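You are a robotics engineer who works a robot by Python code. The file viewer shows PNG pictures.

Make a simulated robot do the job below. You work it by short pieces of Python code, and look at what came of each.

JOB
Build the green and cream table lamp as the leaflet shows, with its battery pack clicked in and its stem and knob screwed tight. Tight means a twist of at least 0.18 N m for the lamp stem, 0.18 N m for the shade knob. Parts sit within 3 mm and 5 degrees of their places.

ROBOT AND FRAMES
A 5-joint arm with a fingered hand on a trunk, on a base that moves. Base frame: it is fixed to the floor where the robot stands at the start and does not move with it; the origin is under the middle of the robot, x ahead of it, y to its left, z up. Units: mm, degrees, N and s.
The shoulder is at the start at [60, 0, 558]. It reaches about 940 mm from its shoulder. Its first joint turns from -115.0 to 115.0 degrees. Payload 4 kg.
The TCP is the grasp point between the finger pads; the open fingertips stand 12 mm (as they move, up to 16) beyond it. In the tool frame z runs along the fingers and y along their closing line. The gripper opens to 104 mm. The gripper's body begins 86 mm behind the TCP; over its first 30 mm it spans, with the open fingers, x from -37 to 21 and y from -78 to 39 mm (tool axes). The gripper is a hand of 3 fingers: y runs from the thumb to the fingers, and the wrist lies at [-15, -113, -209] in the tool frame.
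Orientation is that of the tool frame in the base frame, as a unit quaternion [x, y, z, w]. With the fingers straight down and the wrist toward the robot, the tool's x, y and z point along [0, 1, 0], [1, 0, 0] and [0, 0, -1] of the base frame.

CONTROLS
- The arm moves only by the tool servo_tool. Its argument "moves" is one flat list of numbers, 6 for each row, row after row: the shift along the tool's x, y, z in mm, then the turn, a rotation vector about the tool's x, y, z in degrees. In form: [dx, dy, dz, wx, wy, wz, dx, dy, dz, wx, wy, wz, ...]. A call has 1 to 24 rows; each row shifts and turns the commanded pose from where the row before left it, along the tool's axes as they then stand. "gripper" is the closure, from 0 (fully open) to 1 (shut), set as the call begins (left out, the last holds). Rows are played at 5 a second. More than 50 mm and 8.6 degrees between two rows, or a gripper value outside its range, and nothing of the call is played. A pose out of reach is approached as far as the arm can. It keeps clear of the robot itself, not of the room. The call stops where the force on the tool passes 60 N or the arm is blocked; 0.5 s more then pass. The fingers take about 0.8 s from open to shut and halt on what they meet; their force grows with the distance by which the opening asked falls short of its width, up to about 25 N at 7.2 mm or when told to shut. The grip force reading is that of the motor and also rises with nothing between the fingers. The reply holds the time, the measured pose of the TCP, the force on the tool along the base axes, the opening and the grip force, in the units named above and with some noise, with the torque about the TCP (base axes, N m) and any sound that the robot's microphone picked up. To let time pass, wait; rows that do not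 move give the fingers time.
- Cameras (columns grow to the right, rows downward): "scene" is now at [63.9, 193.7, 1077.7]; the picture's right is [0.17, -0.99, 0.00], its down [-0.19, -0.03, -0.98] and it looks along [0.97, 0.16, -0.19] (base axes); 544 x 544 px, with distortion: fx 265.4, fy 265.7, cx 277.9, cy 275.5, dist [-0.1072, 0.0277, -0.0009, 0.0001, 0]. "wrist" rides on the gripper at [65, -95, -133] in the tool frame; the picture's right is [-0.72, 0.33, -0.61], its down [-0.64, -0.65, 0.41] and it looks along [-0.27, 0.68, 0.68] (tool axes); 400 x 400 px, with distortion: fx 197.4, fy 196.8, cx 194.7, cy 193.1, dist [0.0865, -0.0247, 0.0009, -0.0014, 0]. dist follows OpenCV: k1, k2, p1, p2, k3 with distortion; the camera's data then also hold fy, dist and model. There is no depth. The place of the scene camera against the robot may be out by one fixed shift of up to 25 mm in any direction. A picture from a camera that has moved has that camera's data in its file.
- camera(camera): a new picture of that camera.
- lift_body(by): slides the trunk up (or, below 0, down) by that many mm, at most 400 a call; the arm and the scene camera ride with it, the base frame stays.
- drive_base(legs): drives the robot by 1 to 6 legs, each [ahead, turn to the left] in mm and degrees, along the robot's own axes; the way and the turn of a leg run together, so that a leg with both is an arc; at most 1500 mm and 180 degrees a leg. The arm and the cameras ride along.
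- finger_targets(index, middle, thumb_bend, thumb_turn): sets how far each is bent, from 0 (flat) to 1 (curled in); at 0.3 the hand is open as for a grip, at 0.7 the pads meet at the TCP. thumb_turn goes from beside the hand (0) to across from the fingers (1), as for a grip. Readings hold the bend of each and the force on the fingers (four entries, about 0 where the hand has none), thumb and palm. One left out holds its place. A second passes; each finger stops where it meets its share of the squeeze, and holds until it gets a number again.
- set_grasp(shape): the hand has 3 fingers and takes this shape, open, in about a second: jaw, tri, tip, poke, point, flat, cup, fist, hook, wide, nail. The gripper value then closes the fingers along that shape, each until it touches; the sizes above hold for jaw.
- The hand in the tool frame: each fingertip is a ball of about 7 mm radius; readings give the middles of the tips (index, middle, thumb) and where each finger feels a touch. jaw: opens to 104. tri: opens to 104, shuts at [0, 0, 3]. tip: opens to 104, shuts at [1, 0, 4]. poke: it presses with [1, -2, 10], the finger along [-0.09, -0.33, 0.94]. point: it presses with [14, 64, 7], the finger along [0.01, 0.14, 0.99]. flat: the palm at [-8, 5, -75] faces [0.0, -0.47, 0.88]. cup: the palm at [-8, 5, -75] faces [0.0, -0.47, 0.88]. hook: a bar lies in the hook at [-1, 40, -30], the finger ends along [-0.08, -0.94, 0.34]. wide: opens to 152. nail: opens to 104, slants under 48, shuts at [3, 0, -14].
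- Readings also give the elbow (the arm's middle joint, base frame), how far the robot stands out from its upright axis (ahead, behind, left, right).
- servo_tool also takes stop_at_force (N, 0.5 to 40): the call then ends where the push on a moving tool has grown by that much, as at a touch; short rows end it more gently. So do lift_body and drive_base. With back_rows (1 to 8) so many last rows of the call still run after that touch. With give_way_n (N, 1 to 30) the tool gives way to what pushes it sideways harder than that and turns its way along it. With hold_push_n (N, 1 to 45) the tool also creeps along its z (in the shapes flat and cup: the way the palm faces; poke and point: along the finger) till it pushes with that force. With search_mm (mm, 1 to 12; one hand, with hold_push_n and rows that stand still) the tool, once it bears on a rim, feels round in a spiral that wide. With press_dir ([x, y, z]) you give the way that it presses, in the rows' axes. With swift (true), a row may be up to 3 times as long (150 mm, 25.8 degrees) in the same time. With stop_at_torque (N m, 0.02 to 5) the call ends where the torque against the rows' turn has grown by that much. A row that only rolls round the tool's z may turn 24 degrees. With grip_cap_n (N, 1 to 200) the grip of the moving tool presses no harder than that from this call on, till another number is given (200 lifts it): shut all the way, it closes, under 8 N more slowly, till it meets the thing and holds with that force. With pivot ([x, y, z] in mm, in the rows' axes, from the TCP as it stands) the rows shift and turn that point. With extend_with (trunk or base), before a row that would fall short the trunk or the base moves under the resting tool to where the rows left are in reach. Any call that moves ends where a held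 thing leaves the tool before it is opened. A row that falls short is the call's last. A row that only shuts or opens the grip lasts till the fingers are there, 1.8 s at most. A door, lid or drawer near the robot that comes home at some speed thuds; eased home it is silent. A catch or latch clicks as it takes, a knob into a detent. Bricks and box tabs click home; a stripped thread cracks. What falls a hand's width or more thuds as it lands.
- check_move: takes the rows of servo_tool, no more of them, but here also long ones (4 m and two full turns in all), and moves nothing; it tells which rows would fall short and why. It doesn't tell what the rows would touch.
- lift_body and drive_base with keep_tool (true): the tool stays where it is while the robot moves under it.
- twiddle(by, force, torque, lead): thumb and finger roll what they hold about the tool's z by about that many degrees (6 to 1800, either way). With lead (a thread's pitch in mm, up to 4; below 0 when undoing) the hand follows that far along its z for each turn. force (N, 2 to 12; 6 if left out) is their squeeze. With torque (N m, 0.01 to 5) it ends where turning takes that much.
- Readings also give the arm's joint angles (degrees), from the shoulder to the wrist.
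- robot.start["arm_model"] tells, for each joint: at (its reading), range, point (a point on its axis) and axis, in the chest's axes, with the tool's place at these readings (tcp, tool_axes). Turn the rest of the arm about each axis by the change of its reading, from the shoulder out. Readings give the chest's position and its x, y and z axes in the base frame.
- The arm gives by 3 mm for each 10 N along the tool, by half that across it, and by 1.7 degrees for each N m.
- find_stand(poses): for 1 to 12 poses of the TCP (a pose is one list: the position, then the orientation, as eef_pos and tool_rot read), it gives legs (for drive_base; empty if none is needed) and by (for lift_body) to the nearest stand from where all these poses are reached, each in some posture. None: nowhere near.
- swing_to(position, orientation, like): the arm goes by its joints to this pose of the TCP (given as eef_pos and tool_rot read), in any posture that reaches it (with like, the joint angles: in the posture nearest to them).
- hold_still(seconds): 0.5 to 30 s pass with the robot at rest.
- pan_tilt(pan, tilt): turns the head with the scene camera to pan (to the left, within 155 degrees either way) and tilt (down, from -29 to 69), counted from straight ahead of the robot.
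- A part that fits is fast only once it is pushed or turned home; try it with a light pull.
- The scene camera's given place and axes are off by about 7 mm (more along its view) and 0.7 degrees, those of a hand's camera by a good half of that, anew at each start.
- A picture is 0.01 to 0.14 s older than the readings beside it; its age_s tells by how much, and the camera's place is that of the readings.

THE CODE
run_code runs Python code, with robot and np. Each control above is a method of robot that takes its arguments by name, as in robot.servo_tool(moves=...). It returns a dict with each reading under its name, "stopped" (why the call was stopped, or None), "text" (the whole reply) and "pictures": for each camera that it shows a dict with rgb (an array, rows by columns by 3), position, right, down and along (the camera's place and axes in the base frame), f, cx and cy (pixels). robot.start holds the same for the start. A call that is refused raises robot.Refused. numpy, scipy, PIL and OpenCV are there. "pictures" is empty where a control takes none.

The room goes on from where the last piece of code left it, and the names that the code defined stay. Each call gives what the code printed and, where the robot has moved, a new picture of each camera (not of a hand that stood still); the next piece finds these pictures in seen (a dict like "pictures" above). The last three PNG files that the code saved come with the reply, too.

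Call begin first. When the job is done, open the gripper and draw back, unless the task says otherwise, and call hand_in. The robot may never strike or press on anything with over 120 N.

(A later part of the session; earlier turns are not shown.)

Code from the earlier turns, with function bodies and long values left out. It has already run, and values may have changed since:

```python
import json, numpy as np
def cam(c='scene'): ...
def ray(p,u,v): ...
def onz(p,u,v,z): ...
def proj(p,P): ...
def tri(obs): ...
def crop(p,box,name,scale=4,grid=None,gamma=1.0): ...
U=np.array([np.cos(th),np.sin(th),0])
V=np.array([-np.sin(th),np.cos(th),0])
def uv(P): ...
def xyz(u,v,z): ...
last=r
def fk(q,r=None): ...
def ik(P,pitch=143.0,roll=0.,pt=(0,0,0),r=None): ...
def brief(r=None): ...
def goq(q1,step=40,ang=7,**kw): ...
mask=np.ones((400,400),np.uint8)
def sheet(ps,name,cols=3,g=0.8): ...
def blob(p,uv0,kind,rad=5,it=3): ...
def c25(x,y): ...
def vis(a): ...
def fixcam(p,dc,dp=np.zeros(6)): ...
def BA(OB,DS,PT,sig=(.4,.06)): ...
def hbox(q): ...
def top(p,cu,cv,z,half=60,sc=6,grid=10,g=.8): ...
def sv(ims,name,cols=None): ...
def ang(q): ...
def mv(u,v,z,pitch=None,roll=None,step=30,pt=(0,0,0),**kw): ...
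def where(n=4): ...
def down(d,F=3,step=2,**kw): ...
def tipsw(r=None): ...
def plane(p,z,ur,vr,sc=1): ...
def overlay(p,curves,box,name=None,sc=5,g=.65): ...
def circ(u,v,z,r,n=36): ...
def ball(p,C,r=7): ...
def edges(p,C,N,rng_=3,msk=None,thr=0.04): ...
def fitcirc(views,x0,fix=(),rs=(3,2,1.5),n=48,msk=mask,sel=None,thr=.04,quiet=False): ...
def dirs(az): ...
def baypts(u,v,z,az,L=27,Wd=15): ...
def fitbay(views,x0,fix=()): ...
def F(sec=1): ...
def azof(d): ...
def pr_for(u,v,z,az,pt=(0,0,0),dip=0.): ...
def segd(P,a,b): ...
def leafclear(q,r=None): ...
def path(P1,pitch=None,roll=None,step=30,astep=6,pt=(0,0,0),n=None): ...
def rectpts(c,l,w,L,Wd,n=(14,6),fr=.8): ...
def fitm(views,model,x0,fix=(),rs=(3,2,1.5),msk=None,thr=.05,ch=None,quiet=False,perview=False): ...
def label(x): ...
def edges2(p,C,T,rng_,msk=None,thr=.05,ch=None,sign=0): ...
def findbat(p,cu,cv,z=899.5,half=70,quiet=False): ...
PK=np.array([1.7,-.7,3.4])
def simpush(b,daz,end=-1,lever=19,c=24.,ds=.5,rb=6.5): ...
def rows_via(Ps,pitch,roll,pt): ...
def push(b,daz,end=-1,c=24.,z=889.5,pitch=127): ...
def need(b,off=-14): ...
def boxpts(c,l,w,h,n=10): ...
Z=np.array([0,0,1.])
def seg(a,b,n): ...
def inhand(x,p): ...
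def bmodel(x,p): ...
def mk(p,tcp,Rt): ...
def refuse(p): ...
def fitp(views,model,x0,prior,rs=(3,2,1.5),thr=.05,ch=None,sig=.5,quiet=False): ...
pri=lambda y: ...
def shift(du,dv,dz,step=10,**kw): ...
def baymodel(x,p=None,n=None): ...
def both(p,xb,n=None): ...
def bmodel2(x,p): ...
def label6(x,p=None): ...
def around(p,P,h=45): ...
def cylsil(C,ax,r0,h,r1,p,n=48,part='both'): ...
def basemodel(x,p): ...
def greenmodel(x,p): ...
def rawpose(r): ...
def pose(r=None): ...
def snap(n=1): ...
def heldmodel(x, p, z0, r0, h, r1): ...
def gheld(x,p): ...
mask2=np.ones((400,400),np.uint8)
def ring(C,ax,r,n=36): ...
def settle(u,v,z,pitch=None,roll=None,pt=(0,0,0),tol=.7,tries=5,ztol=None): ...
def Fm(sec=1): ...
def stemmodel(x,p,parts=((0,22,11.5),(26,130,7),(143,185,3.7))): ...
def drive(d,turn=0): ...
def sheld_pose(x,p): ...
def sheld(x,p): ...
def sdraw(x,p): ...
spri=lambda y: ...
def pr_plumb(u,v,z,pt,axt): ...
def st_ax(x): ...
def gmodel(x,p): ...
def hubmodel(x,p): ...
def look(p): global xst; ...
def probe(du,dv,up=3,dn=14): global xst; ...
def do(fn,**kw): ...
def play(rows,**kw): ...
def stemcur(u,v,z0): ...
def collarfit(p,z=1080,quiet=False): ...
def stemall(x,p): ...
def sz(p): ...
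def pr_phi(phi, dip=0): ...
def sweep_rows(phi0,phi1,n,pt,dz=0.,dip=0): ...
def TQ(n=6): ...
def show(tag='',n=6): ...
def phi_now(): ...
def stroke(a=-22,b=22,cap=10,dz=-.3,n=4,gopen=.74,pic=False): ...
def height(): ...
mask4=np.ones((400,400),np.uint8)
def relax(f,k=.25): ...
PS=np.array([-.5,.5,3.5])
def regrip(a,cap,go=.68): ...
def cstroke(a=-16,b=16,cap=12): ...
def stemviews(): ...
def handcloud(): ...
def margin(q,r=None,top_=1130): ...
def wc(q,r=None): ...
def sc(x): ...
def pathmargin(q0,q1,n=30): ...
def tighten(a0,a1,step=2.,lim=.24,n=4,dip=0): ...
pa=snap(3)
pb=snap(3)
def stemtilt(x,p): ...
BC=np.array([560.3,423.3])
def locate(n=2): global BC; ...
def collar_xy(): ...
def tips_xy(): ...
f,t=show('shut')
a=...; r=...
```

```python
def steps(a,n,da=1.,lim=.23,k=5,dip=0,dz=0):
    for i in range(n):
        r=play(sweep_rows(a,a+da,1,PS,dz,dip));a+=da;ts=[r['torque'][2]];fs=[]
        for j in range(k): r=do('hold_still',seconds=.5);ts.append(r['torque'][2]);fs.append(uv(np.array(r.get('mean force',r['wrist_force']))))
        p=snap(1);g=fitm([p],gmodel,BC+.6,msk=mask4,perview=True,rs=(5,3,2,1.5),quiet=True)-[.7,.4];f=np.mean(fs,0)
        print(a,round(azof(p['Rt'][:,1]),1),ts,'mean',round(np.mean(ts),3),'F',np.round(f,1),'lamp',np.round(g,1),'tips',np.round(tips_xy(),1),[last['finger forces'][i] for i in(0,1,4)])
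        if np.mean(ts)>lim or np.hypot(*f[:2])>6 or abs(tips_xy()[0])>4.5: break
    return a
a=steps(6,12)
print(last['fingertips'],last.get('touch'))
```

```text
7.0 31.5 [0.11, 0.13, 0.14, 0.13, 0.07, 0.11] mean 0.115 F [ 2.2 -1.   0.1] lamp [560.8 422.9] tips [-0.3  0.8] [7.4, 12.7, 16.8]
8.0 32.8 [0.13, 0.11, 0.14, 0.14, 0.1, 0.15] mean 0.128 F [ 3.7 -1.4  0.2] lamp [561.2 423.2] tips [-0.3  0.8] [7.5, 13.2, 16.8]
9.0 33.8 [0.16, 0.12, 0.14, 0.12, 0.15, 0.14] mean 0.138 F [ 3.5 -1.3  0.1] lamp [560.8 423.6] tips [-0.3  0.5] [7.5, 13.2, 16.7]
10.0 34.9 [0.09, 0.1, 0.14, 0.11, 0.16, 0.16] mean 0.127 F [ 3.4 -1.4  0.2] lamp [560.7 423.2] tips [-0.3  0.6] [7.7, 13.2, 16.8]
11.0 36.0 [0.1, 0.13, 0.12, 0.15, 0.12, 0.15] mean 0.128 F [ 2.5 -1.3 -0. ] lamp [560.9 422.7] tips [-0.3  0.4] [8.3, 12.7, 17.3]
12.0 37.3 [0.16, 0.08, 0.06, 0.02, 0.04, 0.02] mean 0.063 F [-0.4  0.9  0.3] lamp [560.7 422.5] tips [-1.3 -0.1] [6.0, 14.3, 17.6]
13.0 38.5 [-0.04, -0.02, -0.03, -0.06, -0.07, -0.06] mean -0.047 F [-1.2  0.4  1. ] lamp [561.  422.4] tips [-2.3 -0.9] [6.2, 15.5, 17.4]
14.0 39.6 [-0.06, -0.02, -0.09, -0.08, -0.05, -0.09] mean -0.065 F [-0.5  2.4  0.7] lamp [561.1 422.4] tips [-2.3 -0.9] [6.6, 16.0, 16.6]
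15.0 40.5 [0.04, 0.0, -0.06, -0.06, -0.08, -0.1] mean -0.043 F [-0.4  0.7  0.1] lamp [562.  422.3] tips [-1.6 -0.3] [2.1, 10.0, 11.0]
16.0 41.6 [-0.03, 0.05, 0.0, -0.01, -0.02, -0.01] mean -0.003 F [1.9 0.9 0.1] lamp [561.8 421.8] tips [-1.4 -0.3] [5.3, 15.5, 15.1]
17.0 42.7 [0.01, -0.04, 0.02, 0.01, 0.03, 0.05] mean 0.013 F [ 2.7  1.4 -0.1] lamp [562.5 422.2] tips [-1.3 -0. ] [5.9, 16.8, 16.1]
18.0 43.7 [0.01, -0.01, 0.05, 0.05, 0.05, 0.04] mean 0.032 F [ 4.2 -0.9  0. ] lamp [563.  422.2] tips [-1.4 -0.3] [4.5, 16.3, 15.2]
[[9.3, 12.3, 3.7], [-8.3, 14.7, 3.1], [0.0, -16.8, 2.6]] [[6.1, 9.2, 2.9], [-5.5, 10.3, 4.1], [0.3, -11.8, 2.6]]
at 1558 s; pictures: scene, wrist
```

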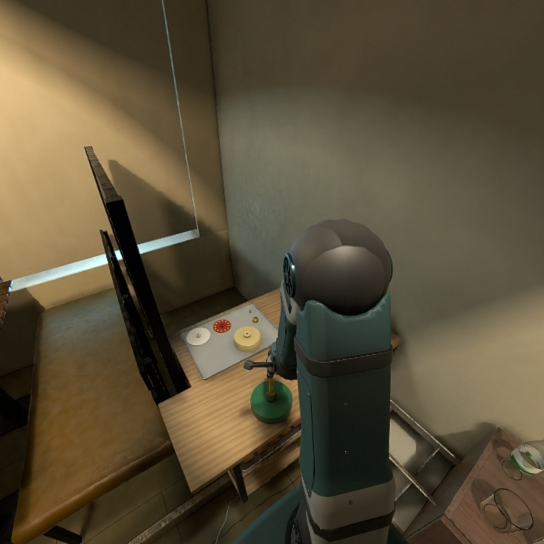

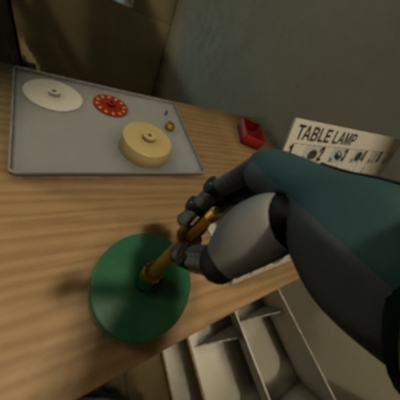

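```python
play([0]*24,gripper=.6);play(sweep_rows(phi_now(),0,4,PS));print(locate(3))
PS2=np.array([-.5,1.,3.5])
mv(*BC,1061,143,0,pt=PS2,step=5,stop_at_force=2);settle(*BC,1061,143,0,pt=PS2,tol=.6,ztol=1)
play([0]*18,gripper=.76);play([0]*72,gripper=1,grip_cap_n=8);Fm(2)
for i in range(8):
    shift(0,0,-1);f=Fm(1);print('    N',round(sum(last['finger forces']),1))
    if f[2]>16 or pose()[0][2]<1059: break
print(last['fingertips'],last['touch'])
play([0]*24,gripper=.6)
```

```text
[561.94022587 422.40065745]
  uvz [ 561.9  421.3 1064.4] Fuv [-1.2 -0.6  0. ] Tuv [ 0.01 -0.04 -0.03] ff [5.1, 4.0, 0.0, 0.0, 8.4, 0.1] w 4.3
  uvz [ 562.4  421.  1063.1] Fuv [-0.8  0.5  1.3] Tuv [ 0.04 -0.    0.01] ff [6.1, 4.3, 0.0, 0.1, 7.0, 0.0] w 4.4
    N 17.5
  uvz [ 562.2  420.7 1062.7] Fuv [-0.9  0.1  2.2] Tuv [ 0.04 -0.05  0.02] ff [5.3, 3.8, 0.0, 0.0, 9.3, 0.1] w 4.4
    N 18.5
  uvz [ 561.3  421.1 1061.7] Fuv [ 1.2 -0.9  2.6] Tuv [ 0.05 -0.05  0.03] ff [5.1, 5.4, 0.1, 0.0, 9.2, 0.0] w 4.4
    N 19.8
  uvz [ 561.2  421.4 1061.4] Fuv [-1.   0.3  5.1] Tuv [ 0.01 -0.03  0.03] ff [8.7, 5.6, 0.1, 0.0, 9.5, 0.0] w 3.9
    N 23.9
  uvz [ 561.3  421.9 1060.9] Fuv [-2.1  0.4  7.1] Tuv [ 0.02 -0.08  0.03] ff [8.7, 5.7, 0.1, 0.0, 9.7, 0.0] w 3.3
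    N 24.2
  uvz [ 561.1  422.7 1060.3] Fuv [-1.7  0.2  8.6] Tuv [ 0.04 -0.05  0.02] ff [6.3, 5.5, 0.1, 0.1, 10.2, 0.1] w 4.6
    N 22.3
  uvz [ 561.   422.6 1060.2] Fuv [-2.1  0.   8.1] Tuv [ 0.02 -0.06 -0.01] ff [6.4, 5.6, 0.0, 0.1, 10.0, 0.0] w 4.6
    N 22.1
  uvz [ 561.9  420.9 1059.8] Fuv [-2.3 -0.   9.5] Tuv [ 0.02 -0.02  0.  ] ff [6.8, 6.0, 0.0, 0.1, 9.9, 0.0] w 4.7
    N 22.8
[[8.2, 7.0, 4.0], [-9.2, 8.9, 3.4], [0.2, -11.3, 3.0]] [[4.8, 4.0, 4.2], [-5.6, 5.9, 4.4], [-1.3, -7.0, -1.0]]
at 1587 s; pictures: scene, wrist
```

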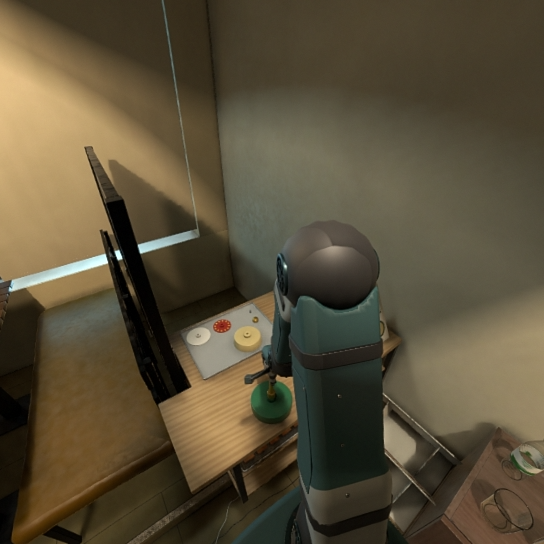

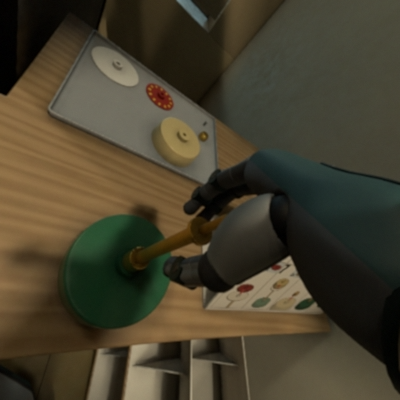

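```python
shift(0,0,14,step=5);print(locate(3))
ZS=1074.5
def regrip(a,cap,go=.68,dip=0,wait=3):
    play([0]*12,gripper=go);mv(*BC,ZS,*pr_phi(a,dip),pt=PS,stop_at_force=3)
    settle(*BC,ZS,*pr_phi(a,dip),pt=PS,tol=.5,ztol=.6,tries=4)
    play([0]*36,gripper=1,grip_cap_n=9)
    c=tips_xy();print('  centre',np.round(c,1),last['fingertips'])
    play([0]*18,gripper=1,grip_cap_n=cap);do('hold_still',seconds=wait)
    f,t=show('shut',3);print('  ',np.round(tips_xy(),1),last['fingertips'],last.get('touch'),last['grip_force']);return f,t
f,t=regrip(-12,24)
a=steps(-12,11,2.,k=3)
```

```text
[561.9098641  422.13054127]
  centre [-0.4 -0.7] [[10.4, 12.6, 4.3], [-8.4, 14.5, 4.0], [-0.3, -17.8, 3.0]]
shut at [ 561.9  421.8 1074.3] az 11.0 F [-1.9 -1.5  0. ] T [-0.02   0.015 -0.043] ff [12.8, 10.2, 24.3]
   [-1.1 -0.2] [[10.1, 12.2, 3.7], [-10.1, 13.9, 3.9], [0.4, -16.8, 3.3]] [[7.6, 8.6, 4.1], [-7.9, 9.6, 3.1], [0.0, -12.1, 3.3]] 24.1
-10.0 13.2 [-0.04, -0.01, -0.08, -0.01] mean -0.035 F [-2.2  0.1 -0.1] lamp [563.5 422.2] tips [-1.9 -0.7] [14.6, 12.9, 23.7]
-8.0 15.2 [0.0, 0.08, 0.01, 0.1] mean 0.048 F [ 1.6 -1.4  0.6] lamp [563.1 421.3] tips [-2.2 -0.4] [13.8, 13.6, 25.3]
-6.0 17.5 [0.13, 0.1, 0.11, 0.14] mean 0.12 F [ 1.8 -2.3  0.3] lamp [562.8 422. ] tips [-2.  -0.5] [14.8, 13.4, 25.2]
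-4.0 19.9 [0.02, 0.03, -0.03, 0.01] mean 0.008 F [0.1 5.5 0.1] lamp [565.3 420.9] tips [ 1.1 -1.8] [0.1, 16.5, 2.5]
-2.0 22.0 [0.02, -0.02, -0.01, -0.03] mean -0.01 F [-1.3  5.7  1.4] lamp [563.3 419.6] tips [ 1.1 -1.8] [0.1, 15.9, 3.1]
0.0 24.6 [-0.03, -0.03, -0.05, 0.01] mean -0.025 F [-1.3  5.8  1.5] lamp [563.6 419.9] tips [ 1.1 -1.8] [0.0, 16.2, 3.3]
2.0 26.6 [0.0, -0.03, 0.0, -0.04] mean -0.018 F [-1.   5.8  1.9] lamp [563.  419.2] tips [ 1.1 -1.8] [0.1, 16.1, 3.5]
4.0 28.6 [-0.01, -0.02, 0.01, 0.0] mean -0.005 F [-1.2  5.7  2. ] lamp [562.4 419.3] tips [ 1.1 -1.8] [0.0, 16.2, 3.9]
6.0 30.9 [-0.04, 0.0, -0.06, -0.01] mean -0.028 F [-1.4  5.8  2.3] lamp [563.2 419.4] tips [ 1.3 -1.6] [0.0, 15.7, 4.1]
8.0 33.4 [-0.04, -0.04, -0.03, -0.04] mean -0.038 F [-1.2  5.4  1.1] lamp [562.4 418.9] tips [ 1.3 -1.6] [0.0, 0.0, 3.1]
10.0 35.4 [-0.03, -0.03, -0.05, -0.06] mean -0.042 F [-1.9  5.4  3.6] lamp [561.8 418.5] tips [ 1.5 -1.4] [0.1, 0.1, 4.1]
at 1631 s; pictures: scene, wrist
```

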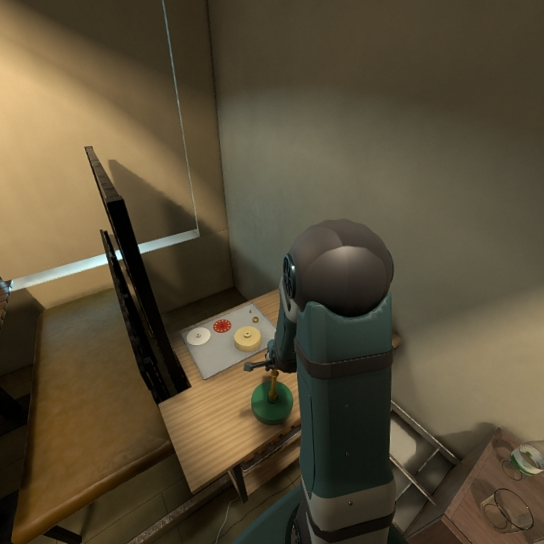

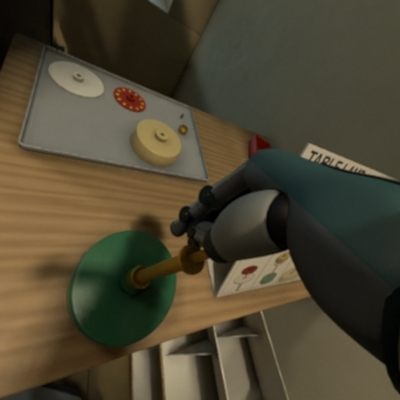

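```python
print(last['fingertips'],last.get('touch'));pa=snap(2)
f=Fm()
for i in range(16):
    d=f[:2]/np.linalg.norm(f[:2]);shift(d[0]*3,d[1]*3,0,step=.5);f=Fm(.8)
    if np.hypot(*f[:2])<1: break
pb=snap(2);print(last['fingertips'],last.get('touch'))
sv([overlay(p,[],(55,170,255,360),None,4.5) for p in (pa,pb)],'a.png')
```

```text
[[11.3, 0.4, 2.9], [-8.4, 0.0, 1.0], [1.9, 8.6, -3.4]] [None, None, [-3.5, -18.0, -38.7]]
  uvz [ 565.2  424.5 1078.5] Fuv [-1.7  5.8  3.9] Tuv [-0.14 -0.12 -0.07] ff [0.1, 0.0, 0.0, 0.0, 4.1, 0.1] w 0.0
  uvz [ 563.8  426.9 1076.8] Fuv [-1.9  5.3  3.4] Tuv [-0.17 -0.13 -0.04] ff [0.1, 0.1, 0.0, 0.0, 4.4, 0.1] w 0.0
  uvz [ 561.9  428.6 1078. ] Fuv [-1.4  5.1  1.6] Tuv [-0.09 -0.09 -0.05] ff [0.0, 6.2, 0.0, 0.0, 3.6, 0.0] w 0.0
  uvz [ 561.   431.3 1077.4] Fuv [-0.5  5.1 -0.7] Tuv [-0.05 -0.01  0.03] ff [0.0, 4.4, 0.0, 0.0, 3.1, 0.1] w 0.0
  uvz [ 560.2  435.5 1077.5] Fuv [-1.6  4.5 -0.6] Tuv [-0.06 -0.11 -0.05] ff [0.0, 3.7, 0.0, 0.1, 3.6, 0.1] w 0.0
  uvz [ 560.9  438.9 1079.1] Fuv [-1.5  4.6 -0.6] Tuv [-0.08 -0.09 -0.03] ff [0.0, 3.2, 0.0, 0.0, 3.1, 0.0] w 0.0
  uvz [ 559.6  440.5 1077.9] Fuv [-0.4  4.4 -0.1] Tuv [-0.05 -0.07 -0.04] ff [0.0, 3.0, 0.0, 0.0, 3.5, 0.0] w 0.0
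  uvz [ 557.8  442.6 1078.2] Fuv [1.8 1.7 1.6] Tuv [-0.04 -0.   -0.01] ff [0.0, 0.0, 0.0, 0.1, 0.2, 0.0] w 0.0
  uvz [ 560.9  445.2 1077.8] Fuv [-0.7  0.9  0.8] Tuv [-0.06 -0.07 -0.01] ff [0.0, 0.0, 0.1, 0.1, 2.0, 0.1] w 0.0
STOP stopped in row 1: the held thing left the tool; the commande
  uvz [ 562.5  444.5 1078.5] Fuv [-1.5  3.2  1.9] Tuv [-0.16 -0.02 -0.05] ff [0.0, 0.0, 0.0, 0.1, 3.3, 0.1] w 0.0
  uvz [ 560.   445.1 1078.9] Fuv [-0.3 -0.1  0.2] Tuv [ 0.   -0.01  0.02] ff [0.1, 0.0, 0.0, 0.0, 0.1, 0.1] w 0.0
[[3.8, -1.1, 2.0], [-10.3, -8.9, -4.1], [-3.7, 9.6, -2.4]] None
at 1656 s; pictures: scene, wrist, a.png
```

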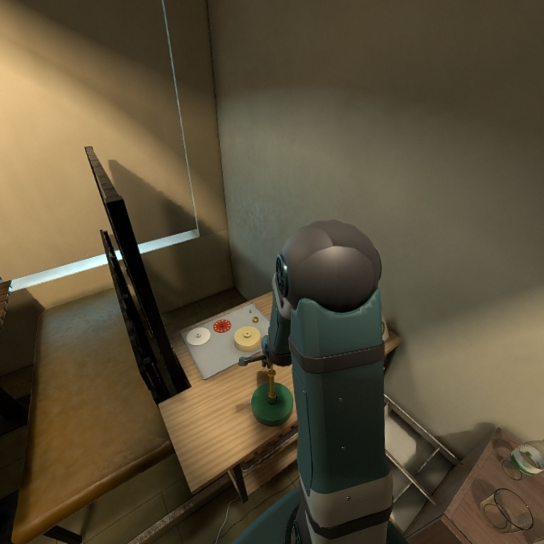

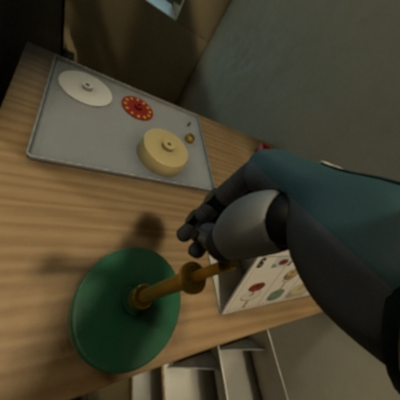

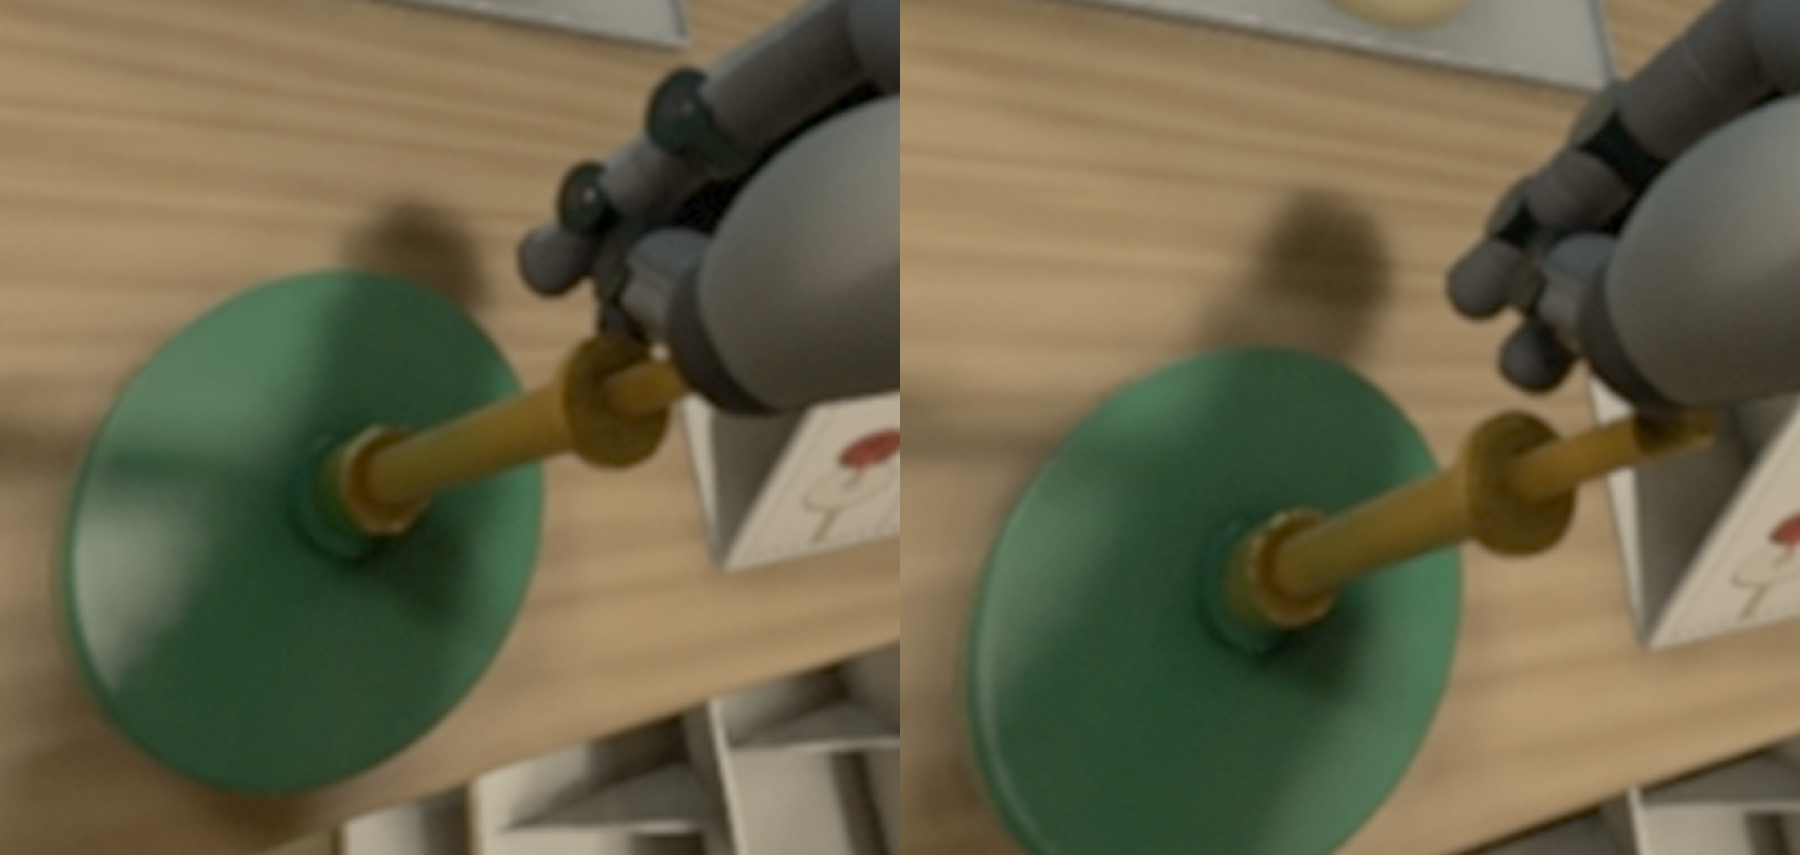

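```python
shift(-5,15,0,step=4);shift(0,0,80,step=10,stop_at_force=3);play([0]*18,gripper=.55,grip_cap_n=12)
mv(563,416,1165,143,0);vs=[snap(2)];mv(545,400,1165,150,-50);vs.append(snap(2));mv(600,460,1165,160,-20);vs.append(snap(2))
for p in vs: g=fitm([p],gmodel,(563,416),msk=mask4,perview=True,rs=(8,5,3,2,1.5))
g=fitm(vs,gmodel,g,msk=mask4,perview=True);x=fitm(vs,stemtilt,(*g,937.3,0,0),msk=mask4,perview=True)
BC=g-.3
sv([overlay(p,stemcur(*BC,937.3)+[gmodel(BC,p)[0]],around(p,xyz(*BC,990),85),None,3.5) for p in vs],'a.png')
```

```text
[560.6 415. ] n 37 mad 0.07
[559.3 414. ] n 38 mad 0.19
[559.5 414.3] n 40 mad 0.13
[559.7 414.3] n 117 mad 0.27
[ 5.596e+02  4.154e+02  9.368e+02 -1.000e-01 -5.000e-01] n 198 mad 0.39
at 1670 s; pictures: scene, wrist, a.png
```

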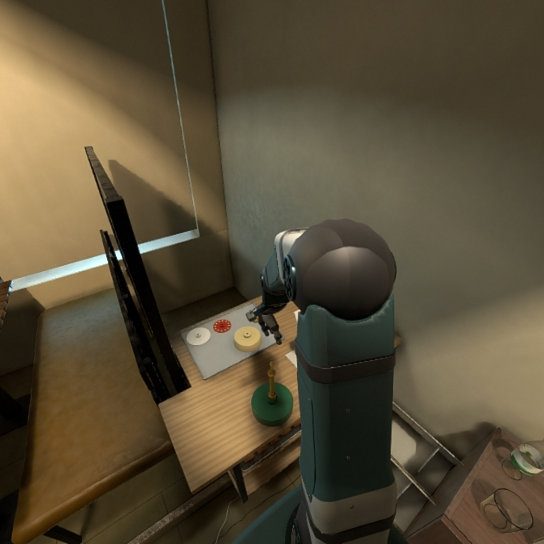

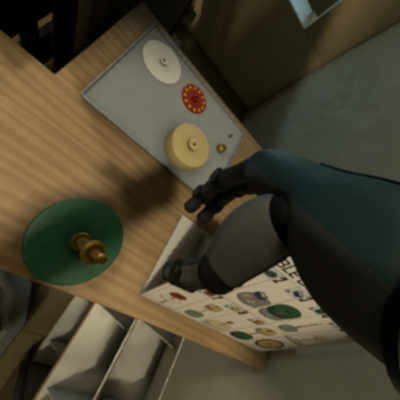

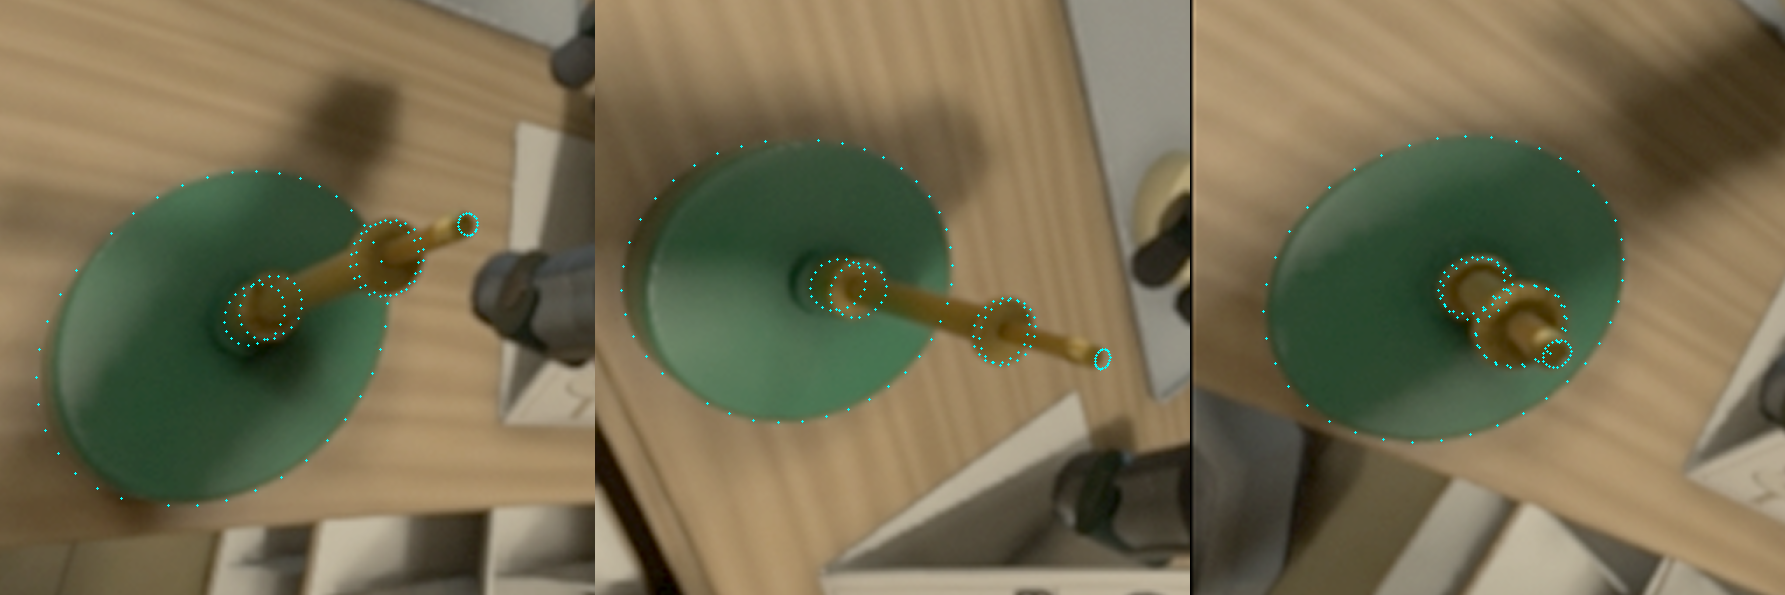

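```python
BC=np.array([559.5,414.2])
mv(590,380,1170,143,0);do('lift_body',by=120);do('set_grasp',shape='poke')
d=np.array([-.25,.968]);s0=BC-d*88
mv(s0[0],s0[1]-10,1180,130,0,pt=PK);print(margin(last['joint angles']))
mv(s0[0],s0[1]-10,1000,127,0,pt=PK,step=20,stop_at_force=3);mv(*s0,905,127,0,pt=PK,step=12,stop_at_force=3);brief()
r=shift(*(d*14),0,step=1.5,stop_at_force=3);Fm()
for i in range(7):
    r=shift(*(d*4.5),0,step=1.5);print('   dyn',np.round(uv(np.array(r['wrist_force'])),1));f=Fm(.6)
    if np.hypot(*f[:2])>22: break
shift(*(-d*12),0,step=3);shift(0,0,60,step=15);p=snap(2)
g=fitm([p],gmodel,BC+d*27,msk=mask4,perview=True,rs=(8,5,3,2,1.5))
```

```text
Traceback (most recent call last):
  File "code100", line 5, in <module>
    mv(s0[0],s0[1]-10,1180,130,0,pt=PK);print(margin(last['joint angles']))
    ~~^^^^^^^^^^^^^^^^^^^^^^^^^^^^^^^^^
  File "code20", line 19, in mv
    return play(path(xyz(u,v,z),pitch,roll,step,pt=pt),**kw)
                ~~~~^^^^^^^^^^^^^^^^^^^^^^^^^^^^^^^^^^
  File "code32", line 11, in path
    if e>0.5 or abs(q[5])>114: raise Exception(f'unreachable {i}/{n} {np.round(q)} {e}')
                               ^^^^^^^^^^^^^^^^^^^^^^^^^^^^^^^^^^^^^^^^^^^^^^^^^^^^^^^^^
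Exception: unreachable 1/5 [ 31.  -0.   0. 147.   0.  -6.   0.] 3.600095277692858
at 1675 s; pictures: scene, wrist
```

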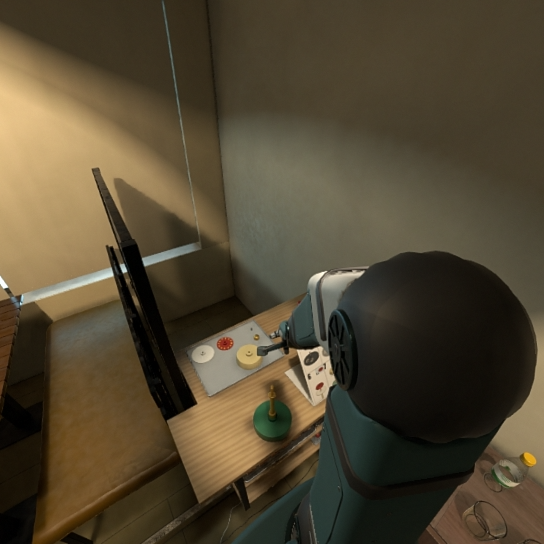

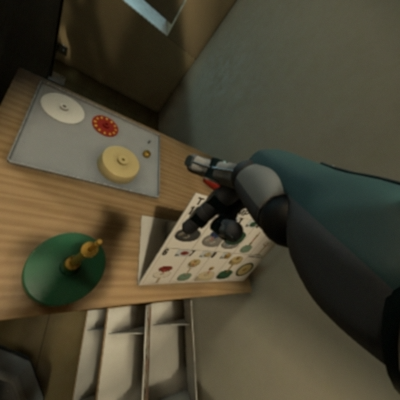

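```python
import inspect, time
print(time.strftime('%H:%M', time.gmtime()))
r=do(robot.hold_still,seconds=0.5)
print(r['text'])
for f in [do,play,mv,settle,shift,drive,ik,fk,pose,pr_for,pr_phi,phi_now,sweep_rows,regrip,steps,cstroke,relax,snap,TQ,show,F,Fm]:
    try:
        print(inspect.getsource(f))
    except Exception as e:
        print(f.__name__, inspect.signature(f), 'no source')
robot.camera(camera='scene')
```

```text
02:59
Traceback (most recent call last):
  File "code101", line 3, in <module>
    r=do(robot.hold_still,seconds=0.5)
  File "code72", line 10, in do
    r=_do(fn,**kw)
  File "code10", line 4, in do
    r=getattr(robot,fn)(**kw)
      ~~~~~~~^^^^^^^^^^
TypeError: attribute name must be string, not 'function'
at 1675 s; pictures: none, as the robot has not moved
```

```python
r=do('hold_still',seconds=0.5)
print(r['text'])
print(r.keys())
import linecache
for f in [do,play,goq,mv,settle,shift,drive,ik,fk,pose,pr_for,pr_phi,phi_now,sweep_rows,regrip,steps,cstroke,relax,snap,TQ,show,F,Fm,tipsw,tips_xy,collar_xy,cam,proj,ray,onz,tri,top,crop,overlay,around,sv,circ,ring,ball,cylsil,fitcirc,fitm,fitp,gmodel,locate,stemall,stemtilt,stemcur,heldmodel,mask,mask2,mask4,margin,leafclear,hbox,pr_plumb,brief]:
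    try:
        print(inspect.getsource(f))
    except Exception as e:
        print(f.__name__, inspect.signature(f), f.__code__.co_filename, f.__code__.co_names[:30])
print(robot.start['arm_model'])
```

```text
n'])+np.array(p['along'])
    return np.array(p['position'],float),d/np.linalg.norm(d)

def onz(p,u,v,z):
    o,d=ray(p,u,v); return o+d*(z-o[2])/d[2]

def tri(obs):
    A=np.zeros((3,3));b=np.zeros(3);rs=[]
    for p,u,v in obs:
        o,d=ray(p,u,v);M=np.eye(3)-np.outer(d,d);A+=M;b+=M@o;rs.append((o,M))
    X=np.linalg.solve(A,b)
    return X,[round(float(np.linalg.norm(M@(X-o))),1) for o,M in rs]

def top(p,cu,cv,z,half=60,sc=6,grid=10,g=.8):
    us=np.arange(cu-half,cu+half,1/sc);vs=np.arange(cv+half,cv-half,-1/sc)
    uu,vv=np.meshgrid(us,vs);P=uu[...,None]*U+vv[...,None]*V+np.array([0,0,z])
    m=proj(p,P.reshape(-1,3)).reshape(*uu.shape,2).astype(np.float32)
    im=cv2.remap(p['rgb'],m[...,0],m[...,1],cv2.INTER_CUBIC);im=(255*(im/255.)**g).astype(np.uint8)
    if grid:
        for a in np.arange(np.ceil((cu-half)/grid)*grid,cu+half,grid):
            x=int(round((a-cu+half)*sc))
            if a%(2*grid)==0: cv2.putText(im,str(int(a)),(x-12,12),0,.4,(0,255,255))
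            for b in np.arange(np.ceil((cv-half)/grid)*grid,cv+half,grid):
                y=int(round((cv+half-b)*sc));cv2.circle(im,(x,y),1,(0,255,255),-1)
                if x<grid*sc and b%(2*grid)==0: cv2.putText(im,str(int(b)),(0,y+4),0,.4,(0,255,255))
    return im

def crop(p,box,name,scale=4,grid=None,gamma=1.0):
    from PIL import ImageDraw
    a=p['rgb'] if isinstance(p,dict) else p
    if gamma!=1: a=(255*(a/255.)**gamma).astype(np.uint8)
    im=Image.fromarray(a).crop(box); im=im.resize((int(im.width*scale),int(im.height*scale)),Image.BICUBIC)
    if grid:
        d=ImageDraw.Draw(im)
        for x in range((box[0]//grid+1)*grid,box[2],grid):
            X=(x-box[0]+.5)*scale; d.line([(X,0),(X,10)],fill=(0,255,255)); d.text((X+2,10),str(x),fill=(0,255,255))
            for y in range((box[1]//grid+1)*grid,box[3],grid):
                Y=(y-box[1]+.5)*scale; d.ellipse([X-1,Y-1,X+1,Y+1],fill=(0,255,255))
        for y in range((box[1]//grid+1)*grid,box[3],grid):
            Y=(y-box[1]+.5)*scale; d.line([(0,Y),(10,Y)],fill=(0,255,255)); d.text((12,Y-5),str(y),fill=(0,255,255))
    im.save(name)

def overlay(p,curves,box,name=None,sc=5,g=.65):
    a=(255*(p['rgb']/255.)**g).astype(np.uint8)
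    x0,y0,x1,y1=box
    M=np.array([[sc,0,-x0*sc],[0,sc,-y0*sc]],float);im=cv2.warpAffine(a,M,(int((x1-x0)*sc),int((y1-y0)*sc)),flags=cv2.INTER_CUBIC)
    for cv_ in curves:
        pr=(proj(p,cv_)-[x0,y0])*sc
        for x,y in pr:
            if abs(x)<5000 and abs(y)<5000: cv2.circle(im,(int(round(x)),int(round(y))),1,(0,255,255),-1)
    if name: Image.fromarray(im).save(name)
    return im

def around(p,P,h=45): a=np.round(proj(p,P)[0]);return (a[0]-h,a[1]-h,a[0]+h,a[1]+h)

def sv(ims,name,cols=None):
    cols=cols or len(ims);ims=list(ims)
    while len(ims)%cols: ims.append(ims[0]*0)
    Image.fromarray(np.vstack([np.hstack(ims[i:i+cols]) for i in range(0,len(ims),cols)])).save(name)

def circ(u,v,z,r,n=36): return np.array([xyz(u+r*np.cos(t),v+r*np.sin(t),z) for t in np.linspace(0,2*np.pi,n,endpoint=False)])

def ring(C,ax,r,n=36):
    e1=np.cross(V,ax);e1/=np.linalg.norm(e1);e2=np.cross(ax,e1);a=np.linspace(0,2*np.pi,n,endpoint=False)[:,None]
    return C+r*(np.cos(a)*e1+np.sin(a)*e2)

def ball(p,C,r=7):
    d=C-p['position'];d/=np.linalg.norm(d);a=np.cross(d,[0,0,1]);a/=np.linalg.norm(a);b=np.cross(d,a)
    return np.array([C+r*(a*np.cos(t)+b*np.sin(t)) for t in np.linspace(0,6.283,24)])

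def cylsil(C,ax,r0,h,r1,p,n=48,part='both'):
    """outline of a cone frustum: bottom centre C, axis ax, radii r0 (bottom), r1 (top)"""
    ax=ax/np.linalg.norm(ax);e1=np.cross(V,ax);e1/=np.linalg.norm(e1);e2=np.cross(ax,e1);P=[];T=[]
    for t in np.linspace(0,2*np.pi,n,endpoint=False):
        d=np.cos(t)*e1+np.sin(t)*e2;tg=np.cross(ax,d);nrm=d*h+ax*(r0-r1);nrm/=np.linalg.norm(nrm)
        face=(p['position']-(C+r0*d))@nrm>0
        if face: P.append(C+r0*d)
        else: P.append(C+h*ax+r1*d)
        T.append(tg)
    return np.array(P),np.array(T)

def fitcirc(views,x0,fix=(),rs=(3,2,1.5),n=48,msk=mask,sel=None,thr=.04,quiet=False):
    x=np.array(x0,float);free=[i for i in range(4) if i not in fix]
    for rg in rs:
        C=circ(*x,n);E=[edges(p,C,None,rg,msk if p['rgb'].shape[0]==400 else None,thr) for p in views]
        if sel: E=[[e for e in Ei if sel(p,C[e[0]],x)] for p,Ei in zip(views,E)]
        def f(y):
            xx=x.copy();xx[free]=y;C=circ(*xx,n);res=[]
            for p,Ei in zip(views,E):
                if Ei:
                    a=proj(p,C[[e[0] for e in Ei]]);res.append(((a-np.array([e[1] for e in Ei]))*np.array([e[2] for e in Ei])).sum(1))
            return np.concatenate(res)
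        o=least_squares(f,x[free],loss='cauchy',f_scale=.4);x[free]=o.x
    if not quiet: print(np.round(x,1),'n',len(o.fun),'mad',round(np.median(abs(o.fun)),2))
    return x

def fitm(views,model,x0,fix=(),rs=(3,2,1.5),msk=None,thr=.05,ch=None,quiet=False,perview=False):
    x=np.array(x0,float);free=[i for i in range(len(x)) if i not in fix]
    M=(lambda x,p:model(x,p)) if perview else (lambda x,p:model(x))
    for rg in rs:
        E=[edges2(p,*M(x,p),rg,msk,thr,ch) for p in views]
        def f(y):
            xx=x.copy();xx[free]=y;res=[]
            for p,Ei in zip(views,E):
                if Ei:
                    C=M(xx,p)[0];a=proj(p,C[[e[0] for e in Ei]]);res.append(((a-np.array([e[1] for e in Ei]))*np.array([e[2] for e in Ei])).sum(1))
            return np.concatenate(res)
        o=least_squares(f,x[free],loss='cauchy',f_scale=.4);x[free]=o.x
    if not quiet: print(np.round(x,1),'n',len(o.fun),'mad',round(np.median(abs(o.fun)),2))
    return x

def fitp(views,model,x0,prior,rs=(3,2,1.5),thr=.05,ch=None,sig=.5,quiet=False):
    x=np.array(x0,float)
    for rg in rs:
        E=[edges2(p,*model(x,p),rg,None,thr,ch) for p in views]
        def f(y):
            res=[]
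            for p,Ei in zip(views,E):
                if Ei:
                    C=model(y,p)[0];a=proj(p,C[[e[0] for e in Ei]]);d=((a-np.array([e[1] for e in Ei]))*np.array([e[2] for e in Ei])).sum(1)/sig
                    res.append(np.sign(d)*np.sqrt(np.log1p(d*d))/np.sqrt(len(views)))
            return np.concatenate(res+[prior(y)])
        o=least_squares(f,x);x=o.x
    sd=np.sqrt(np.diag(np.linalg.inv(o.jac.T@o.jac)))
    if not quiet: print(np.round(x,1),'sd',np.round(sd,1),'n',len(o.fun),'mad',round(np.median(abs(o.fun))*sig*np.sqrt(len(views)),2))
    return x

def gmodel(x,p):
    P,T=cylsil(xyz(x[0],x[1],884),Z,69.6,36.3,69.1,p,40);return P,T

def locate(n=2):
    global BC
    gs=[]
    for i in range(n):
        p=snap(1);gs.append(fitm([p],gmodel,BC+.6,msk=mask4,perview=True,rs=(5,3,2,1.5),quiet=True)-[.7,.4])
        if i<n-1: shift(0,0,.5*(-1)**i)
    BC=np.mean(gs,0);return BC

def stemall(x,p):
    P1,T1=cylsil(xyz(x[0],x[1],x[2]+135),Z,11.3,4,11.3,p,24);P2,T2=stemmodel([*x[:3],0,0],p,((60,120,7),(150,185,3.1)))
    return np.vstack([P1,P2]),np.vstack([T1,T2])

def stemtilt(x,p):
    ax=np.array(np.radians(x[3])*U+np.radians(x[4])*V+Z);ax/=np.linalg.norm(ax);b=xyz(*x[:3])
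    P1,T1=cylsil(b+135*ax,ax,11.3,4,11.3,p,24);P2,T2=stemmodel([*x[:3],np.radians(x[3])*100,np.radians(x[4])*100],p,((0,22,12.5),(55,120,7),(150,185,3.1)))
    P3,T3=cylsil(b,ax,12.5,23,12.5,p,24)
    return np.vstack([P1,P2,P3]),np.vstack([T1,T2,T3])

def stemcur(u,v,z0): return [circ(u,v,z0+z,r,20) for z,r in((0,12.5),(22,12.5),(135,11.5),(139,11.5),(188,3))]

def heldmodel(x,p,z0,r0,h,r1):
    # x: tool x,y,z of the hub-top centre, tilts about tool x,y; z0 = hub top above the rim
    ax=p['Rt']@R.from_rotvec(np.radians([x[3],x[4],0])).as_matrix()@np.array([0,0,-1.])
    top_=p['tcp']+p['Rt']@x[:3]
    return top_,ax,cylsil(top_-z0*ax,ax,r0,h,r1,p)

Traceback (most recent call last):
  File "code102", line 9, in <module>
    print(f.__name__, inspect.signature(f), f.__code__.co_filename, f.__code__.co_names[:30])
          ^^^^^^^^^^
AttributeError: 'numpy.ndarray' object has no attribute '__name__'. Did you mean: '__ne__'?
at 1676 s; pictures: scene, wrist
```

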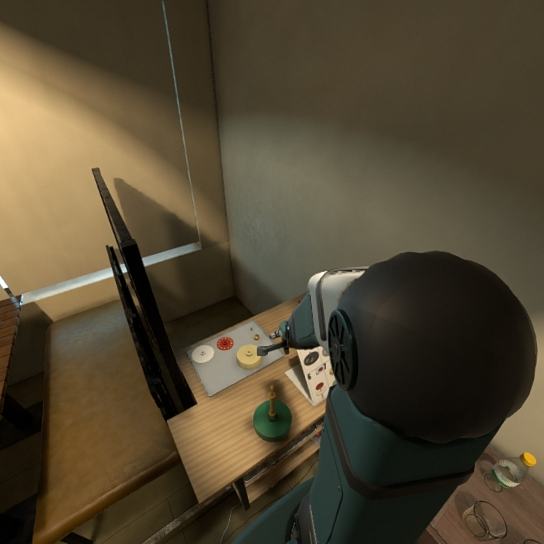

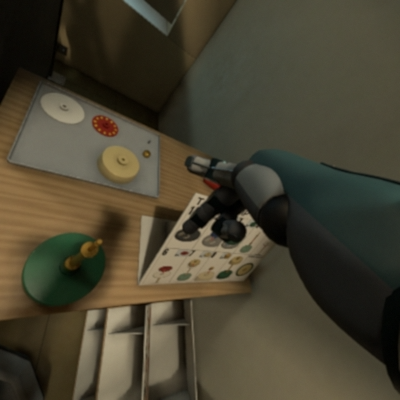

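```python
r=do('set_grasp',shape='tri')
r=do('lift_body',by=-120);brief()
play([0]*12,gripper=.55)
mv(*BC,1160,143,0);brief()
mv(*BC,1110,143,0,stop_at_force=3);brief()
print(locate(2),ZS,PS)
p=snap(2)
x=fitm([p],stemall,[*BC,937],msk=mask4,perview=True)
overlay(p,stemcur(*BC,937),(60,60,340,340),'a.png',sc=3);print(last['fingertips'],last['bend'])
```

```text
t 1678.6 stop None uvz [ 589.6  380.9 1171.4] q [29.9, -1.7, 0.0, 142.8, 0.0, 1.9, 0.1] F [0.8, 0.6, -0.5] T [0.01, -0.03, 0.02] w 43.0 g 0.1 chestz 1293.2 {}
t 1686.0 stop None uvz [ 560.1  412.9 1160.1] q [23.9, 2.7, 0.0, 140.4, 0.0, 0.1, -0.3] F [0.0, 0.3, 0.0] T [0.02, 0.0, -0.01] w 16.6 g 0.0 chestz 1293.2 {}
t 1689.0 stop None uvz [ 558.4  415.  1107.8] q [23.6, 11.4, 0.0, 141.9, 0.0, -10.3, 0.3] F [-0.4, -0.2, 0.2] T [0.0, -0.01, -0.03] w 16.6 g 0.2 chestz 1293.2 {}
[559.83946572 414.23065856] 1074.5 [-0.5  0.5  3.5]
[561.1 415.3 935.2] n 37 mad 0.24
[[7.9, 32.4, 3.5], [-8.6, 30.8, 4.2], [38.4, 43.3, -37.0]] [0.51, 0.51, 0.0, 0.0]
at 1693 s; pictures: scene, wrist, a.png
```

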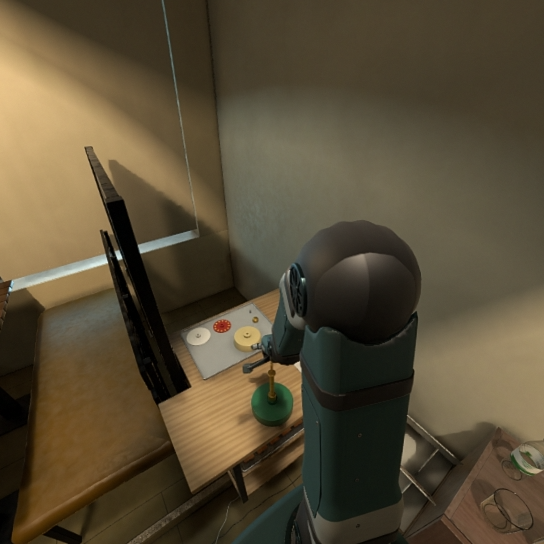

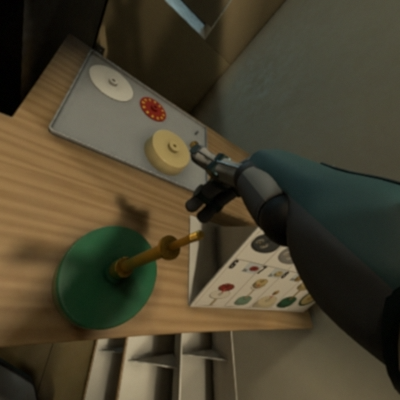

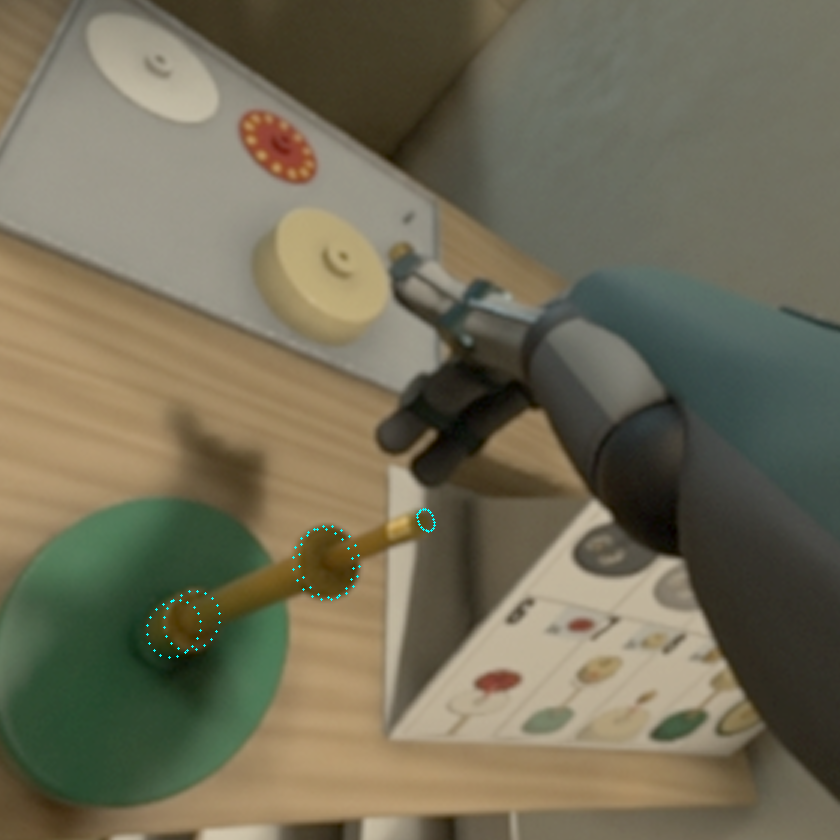

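```python
print(last['text'])
mv(*BC,1190,143,0)
r=do('set_grasp',shape='tri');print(r['text'])
r=do('hold_still',seconds=2);print(r['fingertips'],r['bend'],r['finger forces'],r['width'],r['grip_force'])
```

```text
time: 1692.9
eef_pos: [688.9, 91.0, 1110.9]
tool_rot: [0.451, 0.892, 0.002, -0.002]
wrist_force: [-0.5, 1.1, -1.1]
mean force: [-0.19, -0.11, 0.26]
torque: [-0.01, 0.01, -0.01]
width: 16.6
grip_force: 0.1
shape: tri
bend: [0.51, 0.51, 0.0, 0.0]
finger forces: [0.0, 0.0, 0.0, 0.1, 0.0, 0.0]
fingertips: [[7.9, 32.4, 3.5], [-8.6, 30.8, 4.2], [38.4, 43.3, -37.0]]
joint angles: [23.6, 11.2, 0.0, 141.8, 0.0, -10.1, 0.3]
elbow: [454.6, -108.1, 1617.9]
trunk travel left (down, up): [-805.0, 185.0]
robot x, y, heading: [340.2, -221.3, 60.2]
stands out: [510.0, 286.0, 326.0, 326.0]
chest position: [340.3, -219.3, 1293.2]
chest axes: [[0.4963, 0.8682, 0.0], [-0.8682, 0.4963, 0.0], [0.0, 0.0, 1.0]]
head pan, tilt: [-34.9, 34.9]
time: 1697.5
eef_pos: [691.2, 89.6, 1187.1]
tool_rot: [0.452, 0.892, 0.0, 0.0]
wrist_force: [-0.1, -0.3, -0.7]
torque: [0.01, -0.01, 0.01]
width: 41.9
grip_force: 0.0
shape: tri
bend: [0.3, 0.3, 0.0, 0.0]
finger forces: [0.0, 0.0, 0.0, 0.0, 0.1, 0.0]
fingertips: [[7.9, 58.5, 2.4], [-7.9, 59.7, 3.8], [36.8, 42.1, -34.9]]
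joint angles: [24.0, -1.3, 0.0, 138.6, 0.0, 5.6, 0.0]
elbow: [393.1, -148.9, 1632.6]
trunk travel left (down, up): [-805.0, 185.0]
robot x, y, heading: [340.2, -221.3, 60.2]
stands out: [511.0, 286.0, 326.0, 326.0]
chest position: [340.4, -219.3, 1293.2]
chest axes: [[0.4963, 0.8682, 0.0], [-0.8682, 0.4963, 0.0], [0.0, 0.0, 1.0]]
head pan, tilt: [-34.9, 34.9]
[[7.9, 58.5, 2.4], [-7.9, 59.7, 3.8], [38.0, 42.9, -34.7]] [0.3, 0.3, 0.0, 0.0] [0.0, 0.0, 0.0, 0.0, 0.0, 0.1] 42.0 0.1
at 1700 s; pictures: scene, wrist
```

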